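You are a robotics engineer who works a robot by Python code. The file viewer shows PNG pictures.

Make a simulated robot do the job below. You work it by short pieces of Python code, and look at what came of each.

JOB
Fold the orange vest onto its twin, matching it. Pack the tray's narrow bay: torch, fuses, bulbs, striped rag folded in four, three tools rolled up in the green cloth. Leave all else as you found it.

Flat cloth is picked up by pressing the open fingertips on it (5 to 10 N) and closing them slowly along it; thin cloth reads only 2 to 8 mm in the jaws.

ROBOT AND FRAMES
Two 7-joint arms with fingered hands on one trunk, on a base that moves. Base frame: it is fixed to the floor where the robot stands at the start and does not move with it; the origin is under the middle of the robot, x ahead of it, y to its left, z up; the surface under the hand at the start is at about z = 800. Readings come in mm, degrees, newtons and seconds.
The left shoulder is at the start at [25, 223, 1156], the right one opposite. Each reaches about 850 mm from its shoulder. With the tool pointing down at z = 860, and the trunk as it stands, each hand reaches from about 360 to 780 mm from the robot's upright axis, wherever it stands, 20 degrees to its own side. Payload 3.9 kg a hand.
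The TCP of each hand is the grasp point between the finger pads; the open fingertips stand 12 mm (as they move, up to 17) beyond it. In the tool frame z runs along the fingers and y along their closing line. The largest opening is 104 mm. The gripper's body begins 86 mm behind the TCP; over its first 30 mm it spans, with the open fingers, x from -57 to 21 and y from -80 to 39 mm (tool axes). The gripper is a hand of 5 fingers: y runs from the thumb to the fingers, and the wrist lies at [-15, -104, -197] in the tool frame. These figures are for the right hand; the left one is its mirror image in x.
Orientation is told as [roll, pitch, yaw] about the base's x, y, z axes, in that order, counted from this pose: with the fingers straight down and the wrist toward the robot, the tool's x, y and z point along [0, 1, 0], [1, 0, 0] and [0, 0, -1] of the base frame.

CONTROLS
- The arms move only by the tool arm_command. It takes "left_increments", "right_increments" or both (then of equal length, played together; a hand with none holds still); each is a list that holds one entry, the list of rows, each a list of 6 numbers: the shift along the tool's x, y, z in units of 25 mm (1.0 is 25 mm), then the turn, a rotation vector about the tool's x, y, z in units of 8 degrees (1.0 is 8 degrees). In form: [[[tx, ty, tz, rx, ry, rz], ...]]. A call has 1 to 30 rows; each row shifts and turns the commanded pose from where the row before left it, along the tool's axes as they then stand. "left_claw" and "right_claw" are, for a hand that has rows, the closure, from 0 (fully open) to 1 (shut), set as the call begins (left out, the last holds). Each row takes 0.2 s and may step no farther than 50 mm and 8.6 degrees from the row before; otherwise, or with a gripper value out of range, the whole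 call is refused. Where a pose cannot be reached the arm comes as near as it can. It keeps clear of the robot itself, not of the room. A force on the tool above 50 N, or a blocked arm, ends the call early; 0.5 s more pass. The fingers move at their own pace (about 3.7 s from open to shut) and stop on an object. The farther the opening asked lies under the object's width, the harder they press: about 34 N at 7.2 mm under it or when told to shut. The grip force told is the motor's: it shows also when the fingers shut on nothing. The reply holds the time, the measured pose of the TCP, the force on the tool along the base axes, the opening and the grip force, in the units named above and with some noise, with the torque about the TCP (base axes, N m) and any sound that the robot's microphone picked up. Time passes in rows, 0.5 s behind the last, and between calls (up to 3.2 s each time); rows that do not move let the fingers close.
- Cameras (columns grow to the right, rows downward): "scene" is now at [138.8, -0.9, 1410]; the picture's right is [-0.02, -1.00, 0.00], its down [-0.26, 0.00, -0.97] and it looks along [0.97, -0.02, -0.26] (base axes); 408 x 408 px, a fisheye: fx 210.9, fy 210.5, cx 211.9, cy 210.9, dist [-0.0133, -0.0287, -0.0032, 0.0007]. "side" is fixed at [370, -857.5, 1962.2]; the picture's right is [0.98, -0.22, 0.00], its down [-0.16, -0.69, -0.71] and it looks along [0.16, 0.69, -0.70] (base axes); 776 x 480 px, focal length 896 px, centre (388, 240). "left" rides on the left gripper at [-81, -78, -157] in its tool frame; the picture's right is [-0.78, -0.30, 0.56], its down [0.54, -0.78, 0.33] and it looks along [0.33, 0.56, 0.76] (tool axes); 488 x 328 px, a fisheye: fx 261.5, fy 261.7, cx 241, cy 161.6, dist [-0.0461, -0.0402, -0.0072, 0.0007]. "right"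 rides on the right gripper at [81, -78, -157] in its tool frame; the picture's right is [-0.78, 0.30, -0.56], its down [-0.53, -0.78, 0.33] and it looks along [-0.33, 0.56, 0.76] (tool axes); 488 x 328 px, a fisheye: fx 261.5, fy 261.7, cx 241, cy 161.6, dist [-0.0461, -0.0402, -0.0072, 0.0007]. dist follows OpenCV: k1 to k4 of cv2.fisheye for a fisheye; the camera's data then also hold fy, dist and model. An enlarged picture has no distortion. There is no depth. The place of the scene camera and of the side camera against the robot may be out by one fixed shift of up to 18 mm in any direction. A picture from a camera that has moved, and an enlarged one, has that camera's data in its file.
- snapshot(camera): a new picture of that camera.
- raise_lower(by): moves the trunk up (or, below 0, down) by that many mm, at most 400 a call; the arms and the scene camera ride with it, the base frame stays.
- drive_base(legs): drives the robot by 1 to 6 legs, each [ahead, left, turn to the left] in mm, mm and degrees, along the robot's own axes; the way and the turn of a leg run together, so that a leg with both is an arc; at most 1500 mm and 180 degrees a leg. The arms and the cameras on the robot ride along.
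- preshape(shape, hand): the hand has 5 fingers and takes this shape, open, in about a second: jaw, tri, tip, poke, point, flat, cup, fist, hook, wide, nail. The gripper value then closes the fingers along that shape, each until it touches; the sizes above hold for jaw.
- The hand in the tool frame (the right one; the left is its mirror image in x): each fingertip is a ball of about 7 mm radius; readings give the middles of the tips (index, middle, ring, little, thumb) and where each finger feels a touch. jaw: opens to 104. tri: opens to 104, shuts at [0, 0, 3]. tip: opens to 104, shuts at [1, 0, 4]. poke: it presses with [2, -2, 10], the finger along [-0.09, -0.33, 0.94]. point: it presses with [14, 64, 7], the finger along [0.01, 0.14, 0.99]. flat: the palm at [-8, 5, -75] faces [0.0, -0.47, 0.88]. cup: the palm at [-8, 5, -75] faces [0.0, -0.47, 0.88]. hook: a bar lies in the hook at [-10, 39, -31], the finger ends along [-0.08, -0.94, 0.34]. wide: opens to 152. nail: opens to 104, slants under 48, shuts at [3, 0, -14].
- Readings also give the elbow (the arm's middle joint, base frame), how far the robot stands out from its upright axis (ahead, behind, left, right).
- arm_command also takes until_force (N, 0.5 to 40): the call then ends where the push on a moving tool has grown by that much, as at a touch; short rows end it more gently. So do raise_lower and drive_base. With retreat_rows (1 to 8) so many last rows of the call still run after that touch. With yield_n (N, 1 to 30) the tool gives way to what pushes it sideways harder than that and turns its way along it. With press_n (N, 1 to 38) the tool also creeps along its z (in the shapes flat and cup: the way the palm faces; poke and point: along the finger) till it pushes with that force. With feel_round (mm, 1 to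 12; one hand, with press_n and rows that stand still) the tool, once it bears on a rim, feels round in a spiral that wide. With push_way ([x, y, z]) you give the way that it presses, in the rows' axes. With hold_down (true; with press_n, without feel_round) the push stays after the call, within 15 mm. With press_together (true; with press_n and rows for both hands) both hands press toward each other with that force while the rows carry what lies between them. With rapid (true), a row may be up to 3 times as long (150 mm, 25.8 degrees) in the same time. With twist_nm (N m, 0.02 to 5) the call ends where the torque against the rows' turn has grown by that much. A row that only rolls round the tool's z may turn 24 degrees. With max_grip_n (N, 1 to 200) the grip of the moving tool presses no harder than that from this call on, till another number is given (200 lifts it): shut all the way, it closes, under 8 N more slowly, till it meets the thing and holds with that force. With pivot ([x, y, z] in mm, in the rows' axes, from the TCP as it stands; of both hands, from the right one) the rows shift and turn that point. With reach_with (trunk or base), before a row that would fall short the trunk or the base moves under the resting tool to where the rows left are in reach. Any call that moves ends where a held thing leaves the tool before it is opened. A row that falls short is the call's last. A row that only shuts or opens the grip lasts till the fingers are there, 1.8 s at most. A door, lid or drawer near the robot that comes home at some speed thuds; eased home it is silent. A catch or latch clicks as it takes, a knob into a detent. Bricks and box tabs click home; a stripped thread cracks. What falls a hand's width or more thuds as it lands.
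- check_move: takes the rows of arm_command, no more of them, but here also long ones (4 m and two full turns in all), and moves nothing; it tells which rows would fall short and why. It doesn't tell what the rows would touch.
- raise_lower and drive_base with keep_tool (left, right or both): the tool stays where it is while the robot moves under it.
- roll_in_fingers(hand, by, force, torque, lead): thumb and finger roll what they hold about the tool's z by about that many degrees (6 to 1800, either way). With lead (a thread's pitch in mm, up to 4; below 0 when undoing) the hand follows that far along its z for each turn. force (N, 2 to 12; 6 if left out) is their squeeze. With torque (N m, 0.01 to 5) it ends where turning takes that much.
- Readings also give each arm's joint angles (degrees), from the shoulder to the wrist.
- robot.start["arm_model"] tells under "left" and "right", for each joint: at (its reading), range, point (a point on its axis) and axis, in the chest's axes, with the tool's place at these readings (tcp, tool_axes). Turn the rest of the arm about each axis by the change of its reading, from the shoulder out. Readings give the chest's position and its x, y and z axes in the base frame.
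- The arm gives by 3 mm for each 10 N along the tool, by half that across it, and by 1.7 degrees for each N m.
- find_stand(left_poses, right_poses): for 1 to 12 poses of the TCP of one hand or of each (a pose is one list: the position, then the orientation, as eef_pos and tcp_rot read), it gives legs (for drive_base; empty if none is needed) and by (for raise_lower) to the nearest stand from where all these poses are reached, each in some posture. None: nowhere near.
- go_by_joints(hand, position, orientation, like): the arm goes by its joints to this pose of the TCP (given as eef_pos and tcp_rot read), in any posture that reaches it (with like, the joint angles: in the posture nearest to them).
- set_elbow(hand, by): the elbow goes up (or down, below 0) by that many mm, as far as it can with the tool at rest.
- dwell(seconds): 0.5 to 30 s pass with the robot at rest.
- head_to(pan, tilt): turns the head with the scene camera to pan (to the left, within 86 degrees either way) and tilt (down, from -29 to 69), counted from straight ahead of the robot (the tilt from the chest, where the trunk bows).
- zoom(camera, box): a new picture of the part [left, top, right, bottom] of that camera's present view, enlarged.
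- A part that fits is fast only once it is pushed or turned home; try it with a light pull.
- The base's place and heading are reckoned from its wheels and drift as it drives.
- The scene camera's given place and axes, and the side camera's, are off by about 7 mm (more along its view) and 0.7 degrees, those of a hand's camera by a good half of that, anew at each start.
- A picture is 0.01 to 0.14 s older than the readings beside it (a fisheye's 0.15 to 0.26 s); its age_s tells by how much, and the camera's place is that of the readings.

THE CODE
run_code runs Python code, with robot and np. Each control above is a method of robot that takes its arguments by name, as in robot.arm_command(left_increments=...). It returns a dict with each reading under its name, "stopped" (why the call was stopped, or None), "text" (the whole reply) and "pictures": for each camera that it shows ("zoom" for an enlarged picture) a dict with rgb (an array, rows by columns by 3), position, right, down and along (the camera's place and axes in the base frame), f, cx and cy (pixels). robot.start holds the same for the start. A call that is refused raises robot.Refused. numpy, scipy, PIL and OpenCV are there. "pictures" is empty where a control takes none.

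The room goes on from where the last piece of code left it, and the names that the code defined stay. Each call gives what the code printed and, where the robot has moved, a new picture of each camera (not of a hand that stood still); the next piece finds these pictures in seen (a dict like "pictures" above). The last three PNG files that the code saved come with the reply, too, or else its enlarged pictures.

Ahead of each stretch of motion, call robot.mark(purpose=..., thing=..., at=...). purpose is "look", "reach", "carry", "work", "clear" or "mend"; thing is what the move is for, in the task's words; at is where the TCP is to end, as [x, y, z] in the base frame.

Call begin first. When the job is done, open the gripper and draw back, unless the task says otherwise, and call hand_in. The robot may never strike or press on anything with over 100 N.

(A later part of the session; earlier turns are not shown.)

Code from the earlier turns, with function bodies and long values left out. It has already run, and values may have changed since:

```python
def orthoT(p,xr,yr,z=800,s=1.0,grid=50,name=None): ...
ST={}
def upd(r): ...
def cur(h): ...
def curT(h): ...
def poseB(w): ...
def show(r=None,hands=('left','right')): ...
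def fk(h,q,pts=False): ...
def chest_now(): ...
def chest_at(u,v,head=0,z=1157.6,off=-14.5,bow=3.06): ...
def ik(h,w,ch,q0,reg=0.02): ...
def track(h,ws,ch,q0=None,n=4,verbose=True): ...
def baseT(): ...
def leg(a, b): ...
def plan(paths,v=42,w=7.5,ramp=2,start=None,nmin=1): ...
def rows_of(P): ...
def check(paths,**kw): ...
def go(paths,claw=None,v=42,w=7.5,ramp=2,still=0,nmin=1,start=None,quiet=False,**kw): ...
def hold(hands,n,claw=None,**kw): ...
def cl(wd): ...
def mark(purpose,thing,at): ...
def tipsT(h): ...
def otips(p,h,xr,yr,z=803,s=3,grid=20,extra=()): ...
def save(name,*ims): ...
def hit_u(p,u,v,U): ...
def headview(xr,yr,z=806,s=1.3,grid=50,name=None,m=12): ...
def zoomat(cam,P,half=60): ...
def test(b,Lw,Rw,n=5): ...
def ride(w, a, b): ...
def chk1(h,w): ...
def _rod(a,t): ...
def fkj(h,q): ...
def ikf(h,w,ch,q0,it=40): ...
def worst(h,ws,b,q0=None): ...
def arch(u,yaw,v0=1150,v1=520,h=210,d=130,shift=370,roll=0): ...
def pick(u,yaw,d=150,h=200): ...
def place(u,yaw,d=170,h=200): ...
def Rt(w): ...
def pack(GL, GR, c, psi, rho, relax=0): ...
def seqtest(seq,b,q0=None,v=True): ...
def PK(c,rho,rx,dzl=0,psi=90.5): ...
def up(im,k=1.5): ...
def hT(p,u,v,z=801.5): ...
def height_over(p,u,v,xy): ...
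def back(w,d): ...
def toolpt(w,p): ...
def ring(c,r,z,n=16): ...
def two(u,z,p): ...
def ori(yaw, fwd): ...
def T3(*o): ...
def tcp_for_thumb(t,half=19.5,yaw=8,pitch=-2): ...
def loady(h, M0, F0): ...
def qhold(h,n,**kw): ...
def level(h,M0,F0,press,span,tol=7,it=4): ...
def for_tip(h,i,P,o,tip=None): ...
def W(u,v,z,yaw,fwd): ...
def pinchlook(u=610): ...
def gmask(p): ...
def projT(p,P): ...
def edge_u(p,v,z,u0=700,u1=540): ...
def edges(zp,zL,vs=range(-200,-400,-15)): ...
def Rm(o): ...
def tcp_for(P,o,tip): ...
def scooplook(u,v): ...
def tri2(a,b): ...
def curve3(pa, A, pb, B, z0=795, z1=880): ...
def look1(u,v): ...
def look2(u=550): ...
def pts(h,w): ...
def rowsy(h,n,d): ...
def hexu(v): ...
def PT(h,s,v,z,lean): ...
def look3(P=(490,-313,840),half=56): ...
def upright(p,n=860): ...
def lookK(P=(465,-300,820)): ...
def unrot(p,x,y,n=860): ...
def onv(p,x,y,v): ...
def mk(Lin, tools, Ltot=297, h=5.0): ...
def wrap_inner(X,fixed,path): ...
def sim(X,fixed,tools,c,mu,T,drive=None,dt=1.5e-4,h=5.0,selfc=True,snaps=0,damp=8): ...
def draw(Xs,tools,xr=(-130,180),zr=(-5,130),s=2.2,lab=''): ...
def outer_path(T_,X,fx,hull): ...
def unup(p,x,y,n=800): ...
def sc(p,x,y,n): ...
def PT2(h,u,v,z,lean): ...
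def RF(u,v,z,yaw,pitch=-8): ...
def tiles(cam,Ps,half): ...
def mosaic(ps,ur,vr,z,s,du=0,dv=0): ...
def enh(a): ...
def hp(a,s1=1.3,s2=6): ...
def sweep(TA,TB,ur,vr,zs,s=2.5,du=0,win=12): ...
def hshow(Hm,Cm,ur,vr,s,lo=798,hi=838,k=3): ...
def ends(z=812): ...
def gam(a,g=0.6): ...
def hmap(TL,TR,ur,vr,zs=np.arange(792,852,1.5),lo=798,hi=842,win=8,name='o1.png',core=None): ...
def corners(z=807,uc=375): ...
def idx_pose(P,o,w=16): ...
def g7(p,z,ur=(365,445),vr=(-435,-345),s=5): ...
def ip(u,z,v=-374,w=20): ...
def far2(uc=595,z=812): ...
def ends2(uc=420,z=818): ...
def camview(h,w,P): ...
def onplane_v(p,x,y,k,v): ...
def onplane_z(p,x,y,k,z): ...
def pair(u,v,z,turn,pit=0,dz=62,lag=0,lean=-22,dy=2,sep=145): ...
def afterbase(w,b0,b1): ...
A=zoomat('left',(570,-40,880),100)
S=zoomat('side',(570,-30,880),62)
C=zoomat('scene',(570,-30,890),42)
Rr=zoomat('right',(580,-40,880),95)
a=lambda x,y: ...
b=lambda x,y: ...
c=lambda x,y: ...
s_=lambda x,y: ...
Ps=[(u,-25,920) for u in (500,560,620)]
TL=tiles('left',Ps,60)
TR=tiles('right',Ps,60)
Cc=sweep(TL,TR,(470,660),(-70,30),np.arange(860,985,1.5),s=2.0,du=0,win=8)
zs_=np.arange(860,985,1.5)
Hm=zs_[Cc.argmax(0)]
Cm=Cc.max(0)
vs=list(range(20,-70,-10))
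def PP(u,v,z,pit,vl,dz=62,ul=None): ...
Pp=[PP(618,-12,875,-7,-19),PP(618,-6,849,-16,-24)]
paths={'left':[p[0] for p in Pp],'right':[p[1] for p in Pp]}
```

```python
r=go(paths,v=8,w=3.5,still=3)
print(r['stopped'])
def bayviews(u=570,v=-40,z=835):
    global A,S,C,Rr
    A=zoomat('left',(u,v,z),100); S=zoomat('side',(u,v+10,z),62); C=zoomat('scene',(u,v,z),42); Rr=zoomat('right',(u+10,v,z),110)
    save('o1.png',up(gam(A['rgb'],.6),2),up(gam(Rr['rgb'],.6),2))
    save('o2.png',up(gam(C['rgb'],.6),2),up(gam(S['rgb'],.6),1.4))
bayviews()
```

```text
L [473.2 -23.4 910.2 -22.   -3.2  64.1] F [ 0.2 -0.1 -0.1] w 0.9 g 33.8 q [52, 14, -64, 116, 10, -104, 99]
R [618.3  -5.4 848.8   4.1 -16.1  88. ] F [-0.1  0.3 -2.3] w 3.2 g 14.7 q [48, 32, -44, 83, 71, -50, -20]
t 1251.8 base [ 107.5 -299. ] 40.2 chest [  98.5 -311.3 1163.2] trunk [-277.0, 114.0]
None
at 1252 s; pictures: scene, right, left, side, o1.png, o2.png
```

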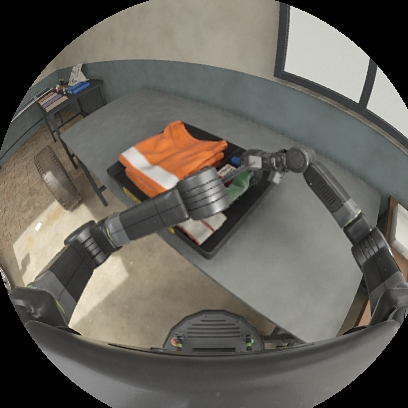

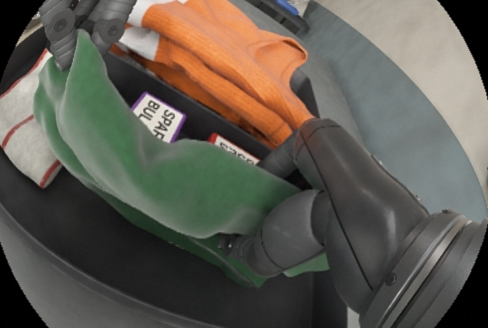

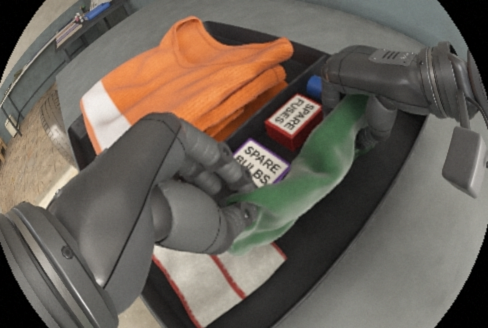

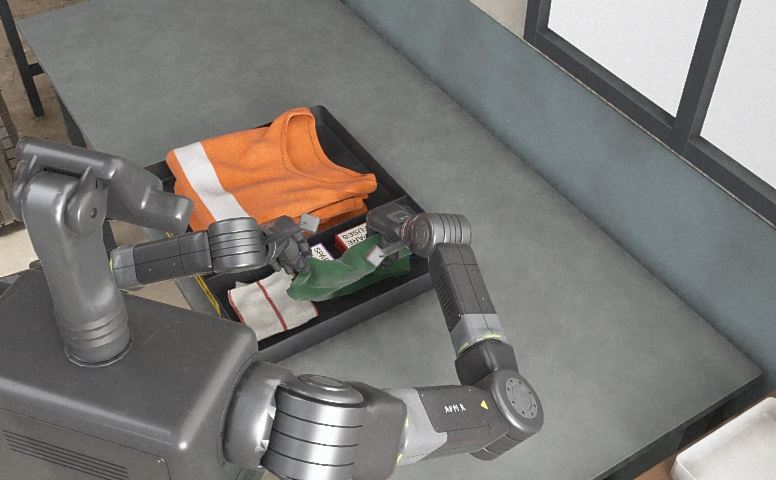

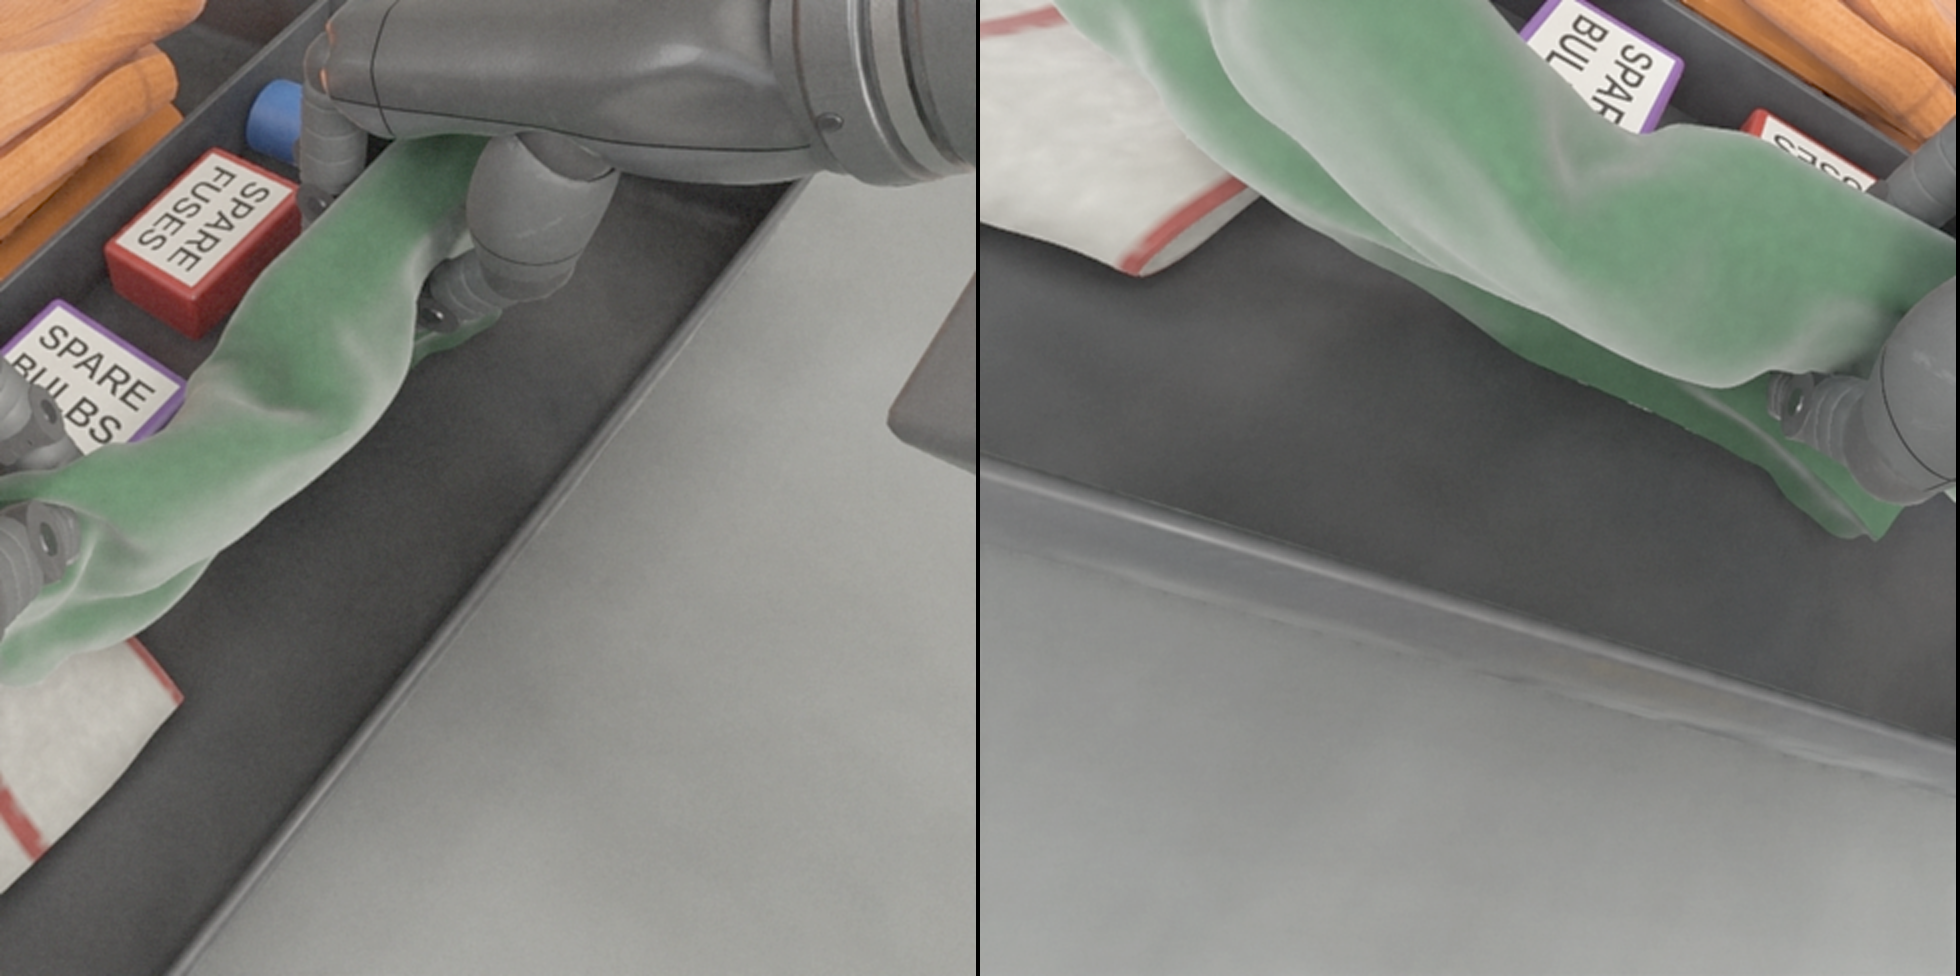

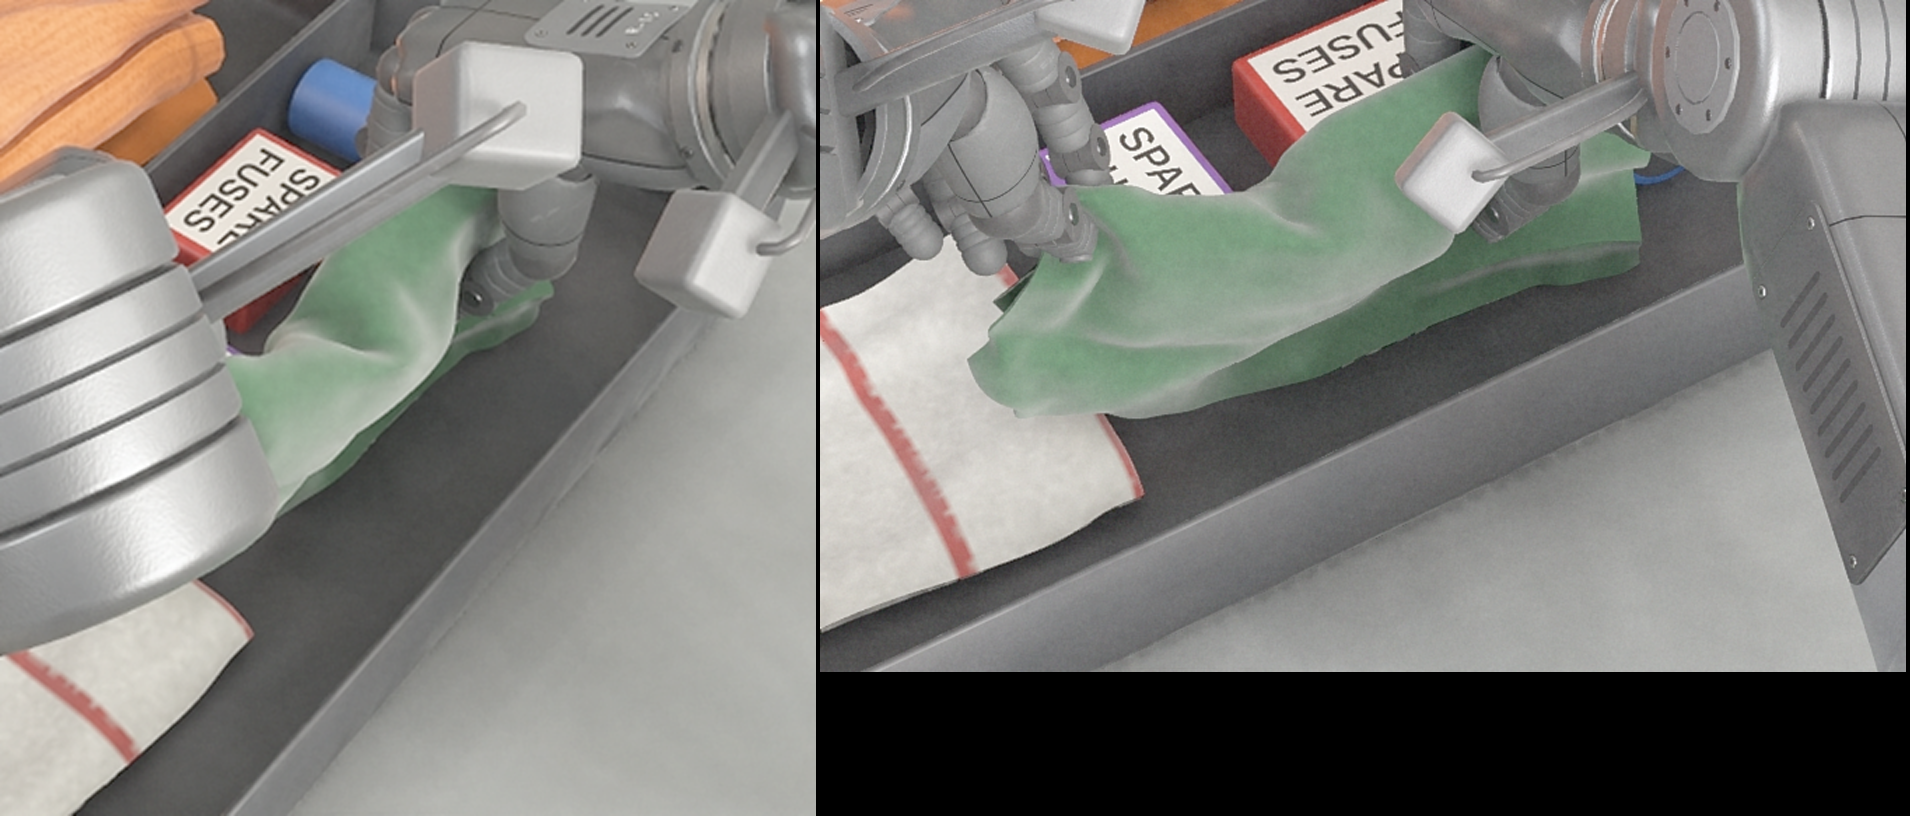

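```python
Pp=[PP(620,-17,841,-15,-33,dz=58),PP(624,-31,833,-10,-42,dz=54)]
paths={'left':[p[0] for p in Pp],'right':[p[1] for p in Pp]}
r=go(paths,v=5,w=2.5,still=2,until_force=5)
print(r['stopped']); print(np.round(tipsT('right'),1).tolist())
bayviews()
```

```text
L [478.6 -42.4 887.1 -22.   -3.2  64.1] F [-0.1 -0.1  0.3] w 0.9 g 34.1 q [50, 12, -67, 114, 7, -103, 100]
R [624.1 -30.9 832.7   3.8  -9.9  88. ] F [ 0.   0.6 -2.6] w 3.2 g 13.8 q [48, 34, -46, 84, 70, -55, -19]
t 1254.2 base [ 107.5 -299. ] 40.2 chest [  98.5 -311.6 1163.2] trunk [-277.0, 114.0]
None
[[618.8, -27.9, 830.1], [634.1, -32.0, 829.0], [650.8, -28.7, 832.7], [667.5, -20.3, 844.6], [624.9, -52.9, 826.8]]
at 1254 s; pictures: scene, right, left, side, o1.png, o2.png
```

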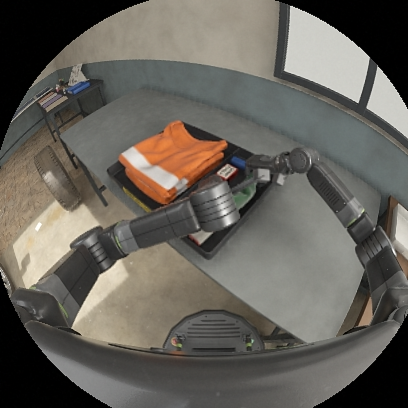

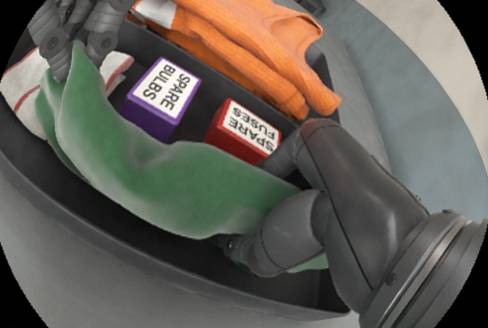

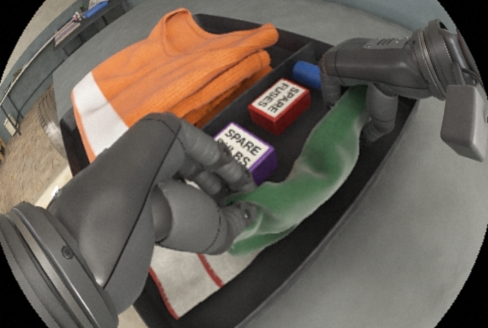

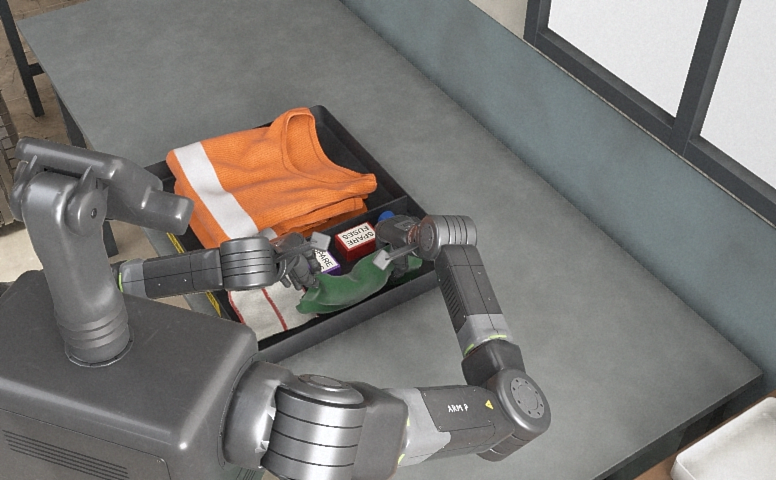

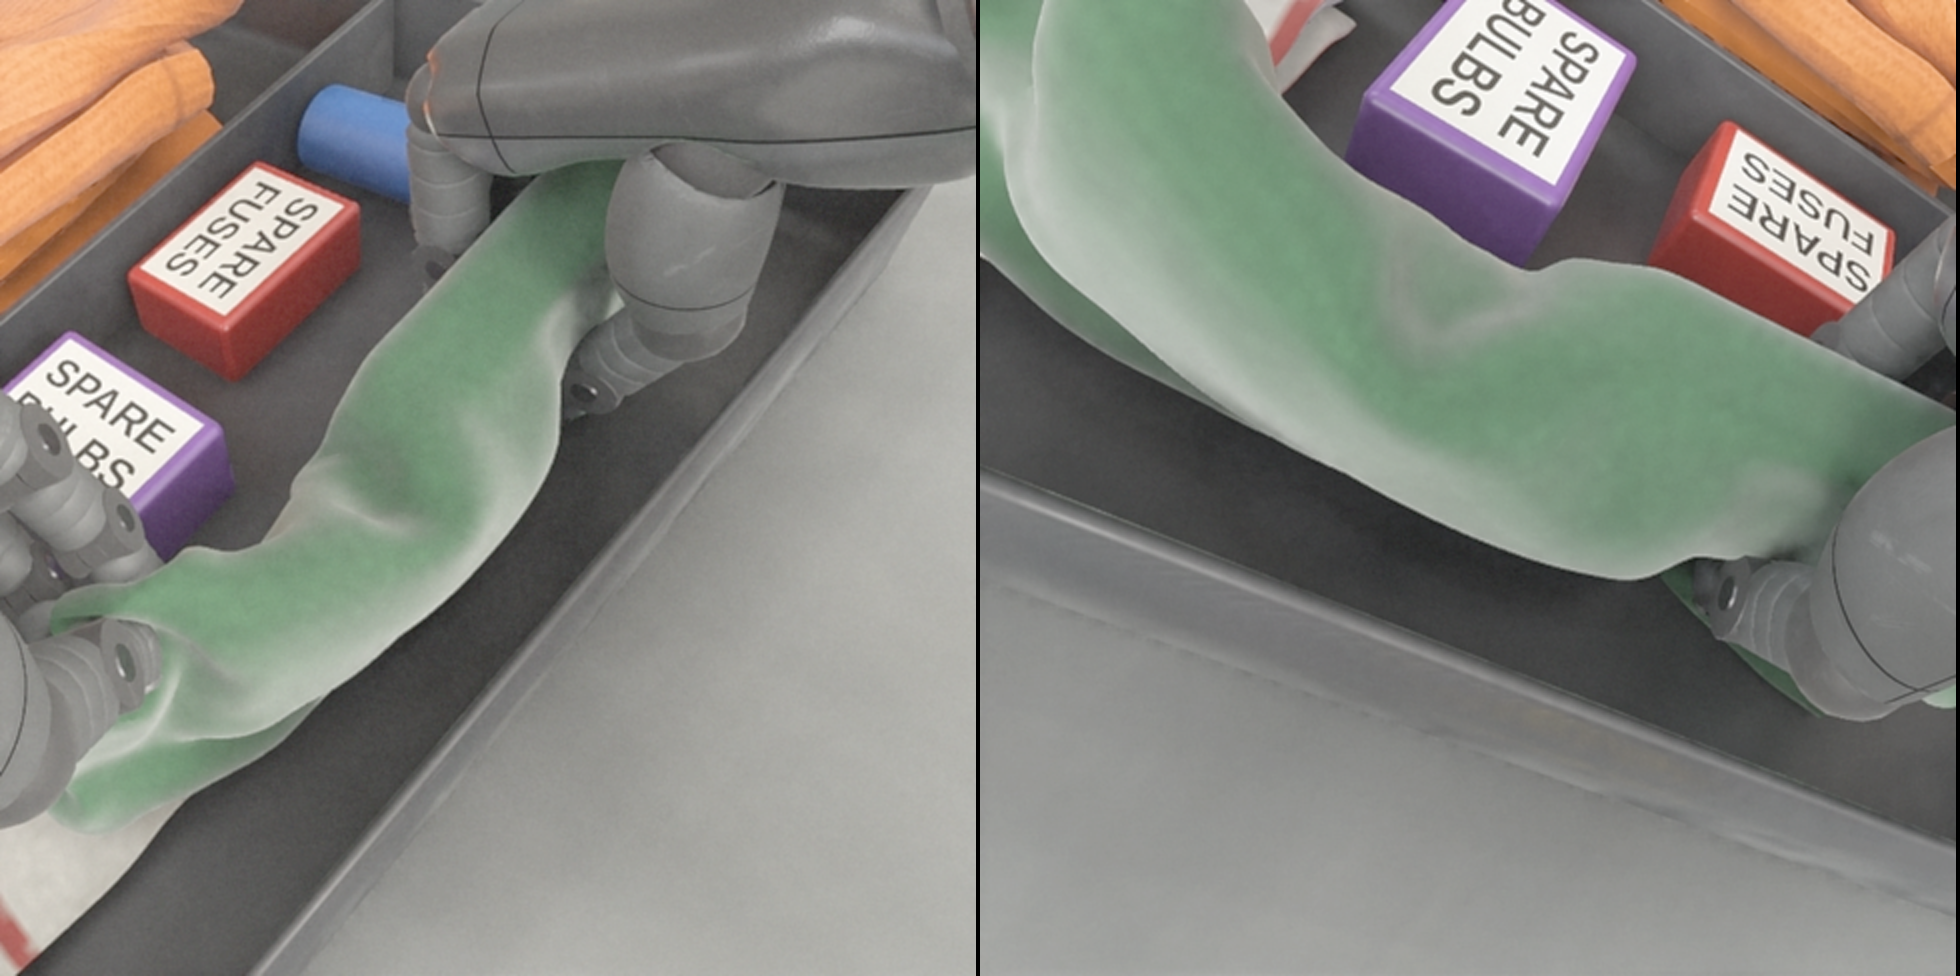

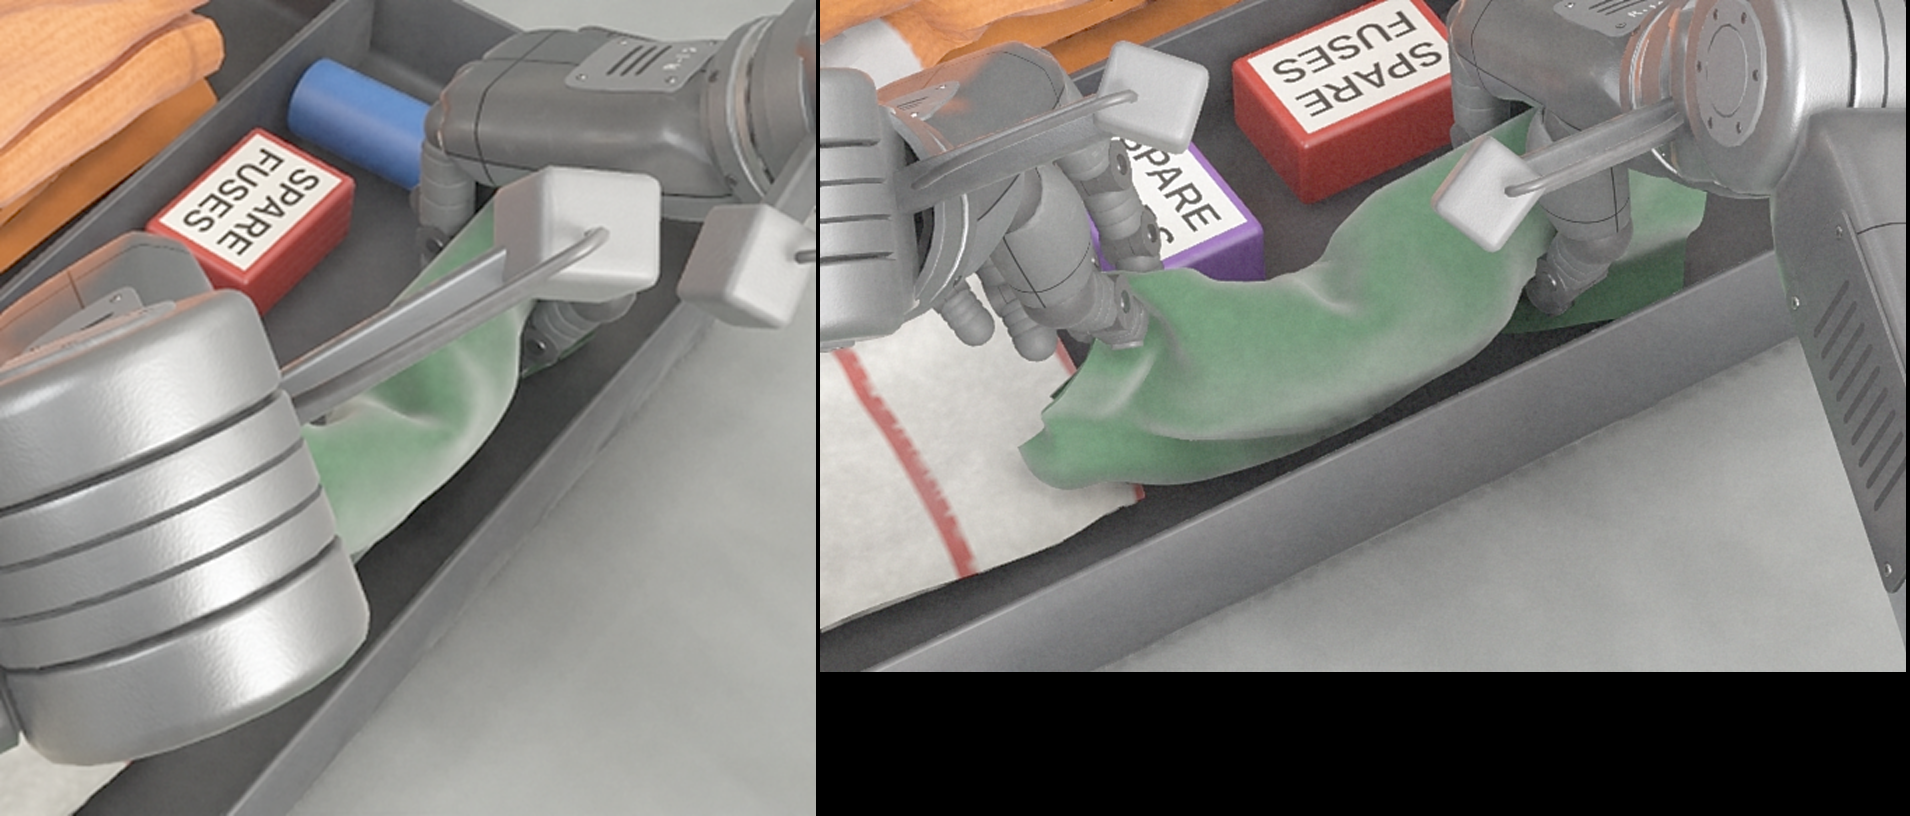

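```python
Pp=[PP(627,-42,825,-2,-50,dz=49),PP(629,-47,818,7,-53,dz=44)]
paths={'left':[p[0] for p in Pp],'right':[p[1] for p in Pp]}
r=go(paths,v=4,w=2.5,still=3,until_force=4)
print(r['stopped']); print(np.round(tipsT('right'),1).tolist()); print(ST['right_touch'])
bayviews()
```

```text
L [483.8 -52.9 862.7 -21.8  -2.8  64.1] F [ 0.3 -0.2  0.7] w 0.9 g 34.2 q [49, 11, -70, 111, 5, -100, 102]
R [628.5 -47.2 817.9   4.    7.   88.4] F [-0.1  0.3 -2.3] w 3.2 g 13.7 q [57, 30, -52, 76, 66, -69, -15]
t 1257.0 base [ 107.5 -299. ] 40.2 chest [  98.8 -311.2 1162.2] trunk [-277.0, 114.0]
None
[[623.1, -45.0, 814.6], [638.4, -49.2, 814.5], [655.1, -44.9, 816.9], [671.9, -33.3, 825.6], [629.4, -69.9, 818.7]]
[[5.0, 2.0, -10.2], None, None, None, [-0.2, -19.1, -10.0]]
at 1257 s; pictures: scene, right, left, side, o1.png, o2.png
```

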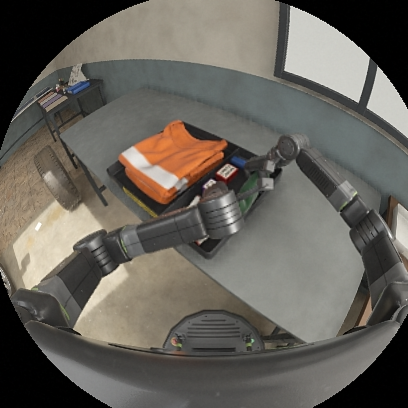

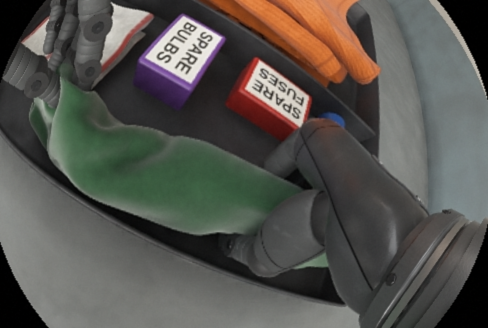

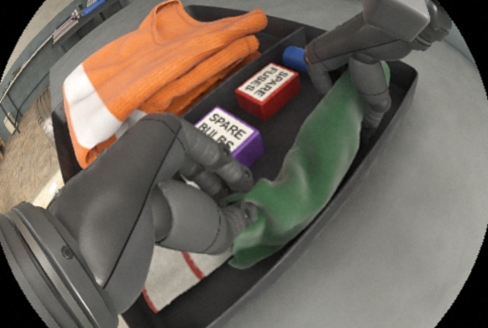

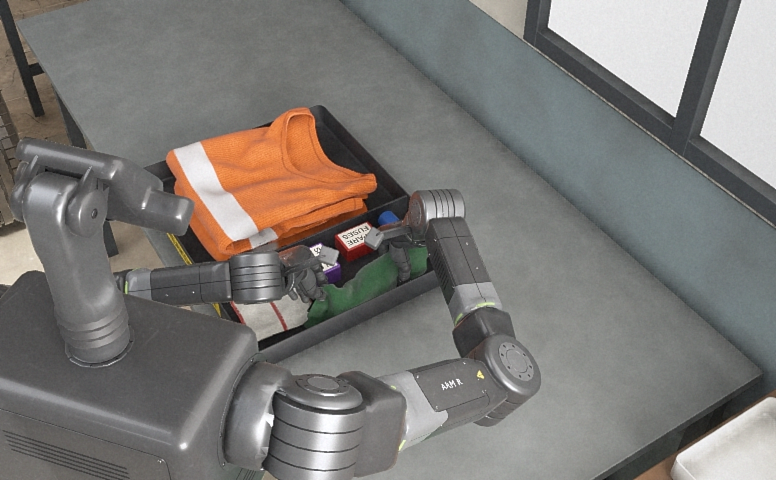

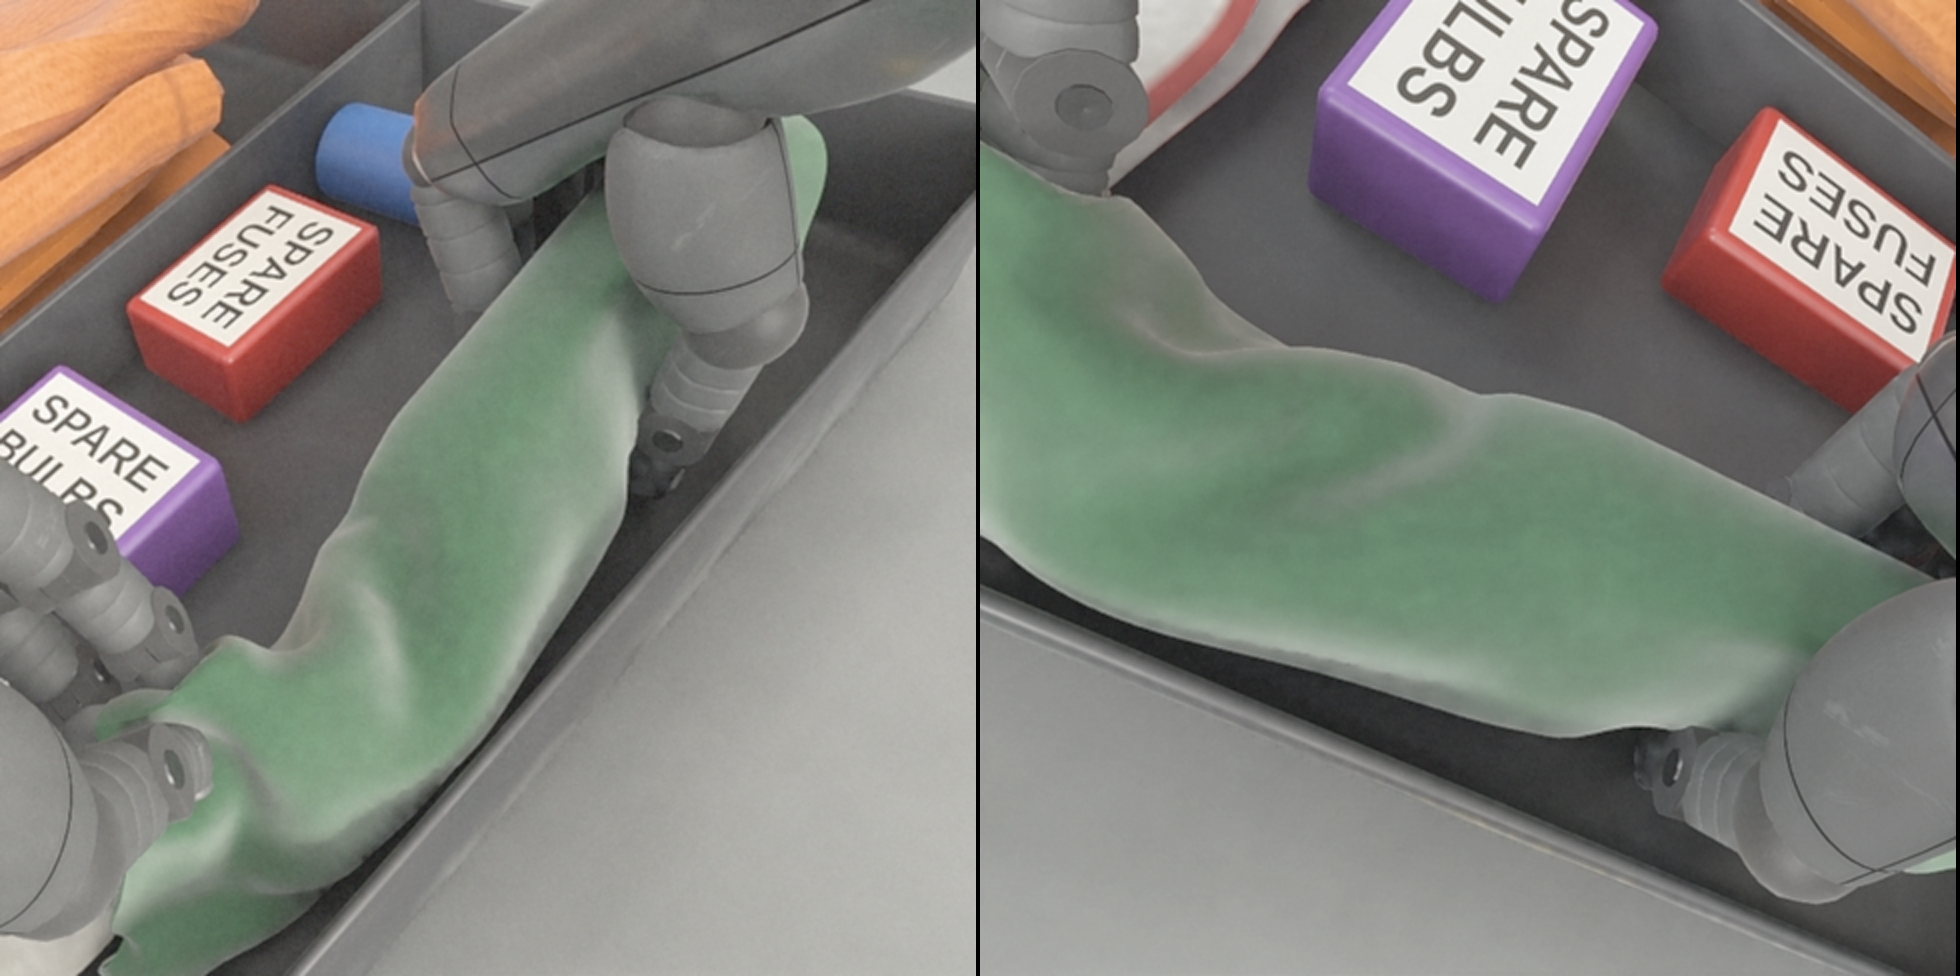

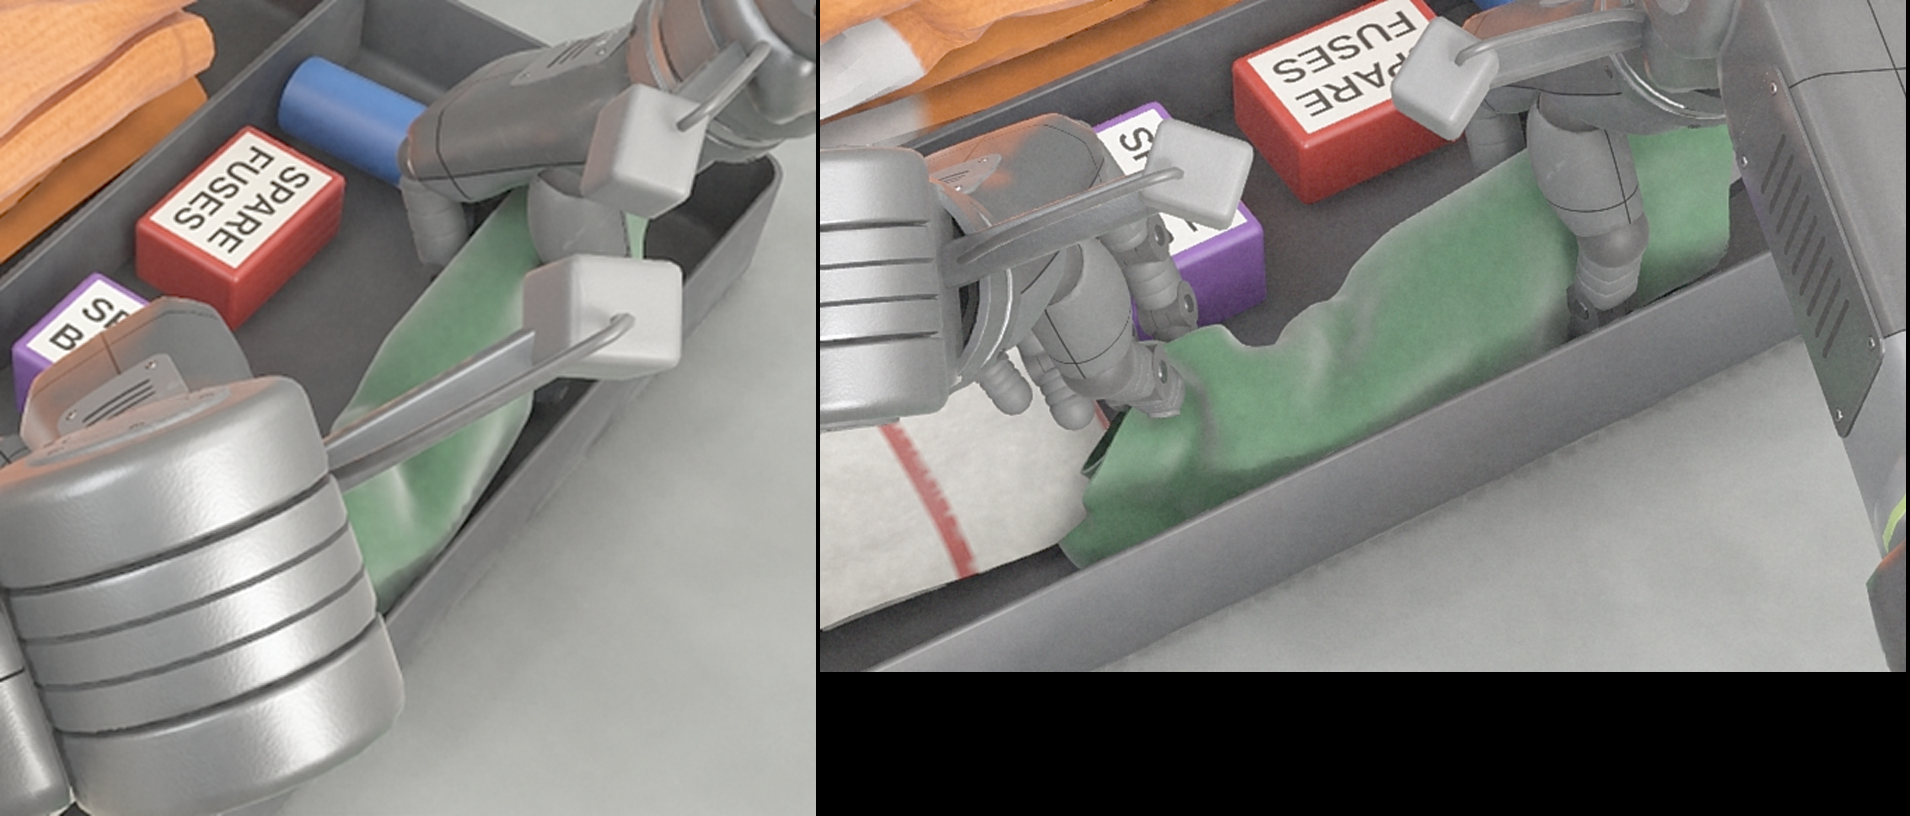

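```python
mark('clear','rolled-up tools',(629,-36,900))
r=go({'right':[[629,-43,820.5,4,6,88]]},claw={'right':cl(34)},v=1.0,still=3)
print(r['stopped']); print(np.round(tipsT('right'),1).tolist()); print(ST['right_touch'])
bayviews()
```

```text
R [629.  -43.1 820.9   4.2   6.2  88. ] F [0.3 0.4 0.3] w 29.9 g 0.8 q [57, 29, -52, 76, 66, -69, -14]
t 1259.5 base [ 107.5 -299. ] 40.2 chest [  98.5 -311.2 1162.2] trunk [-277.0, 114.0]
None
[[624.0, -19.7, 815.3], [640.6, -23.2, 814.5], [657.9, -26.0, 815.8], [672.6, -22.6, 827.1], [627.9, -64.3, 819.9]]
[[5.0, 2.0, -10.2], None, None, None, [-0.2, -19.1, -10.0]]
at 1260 s; pictures: scene, right, side, o1.png, o2.png
```

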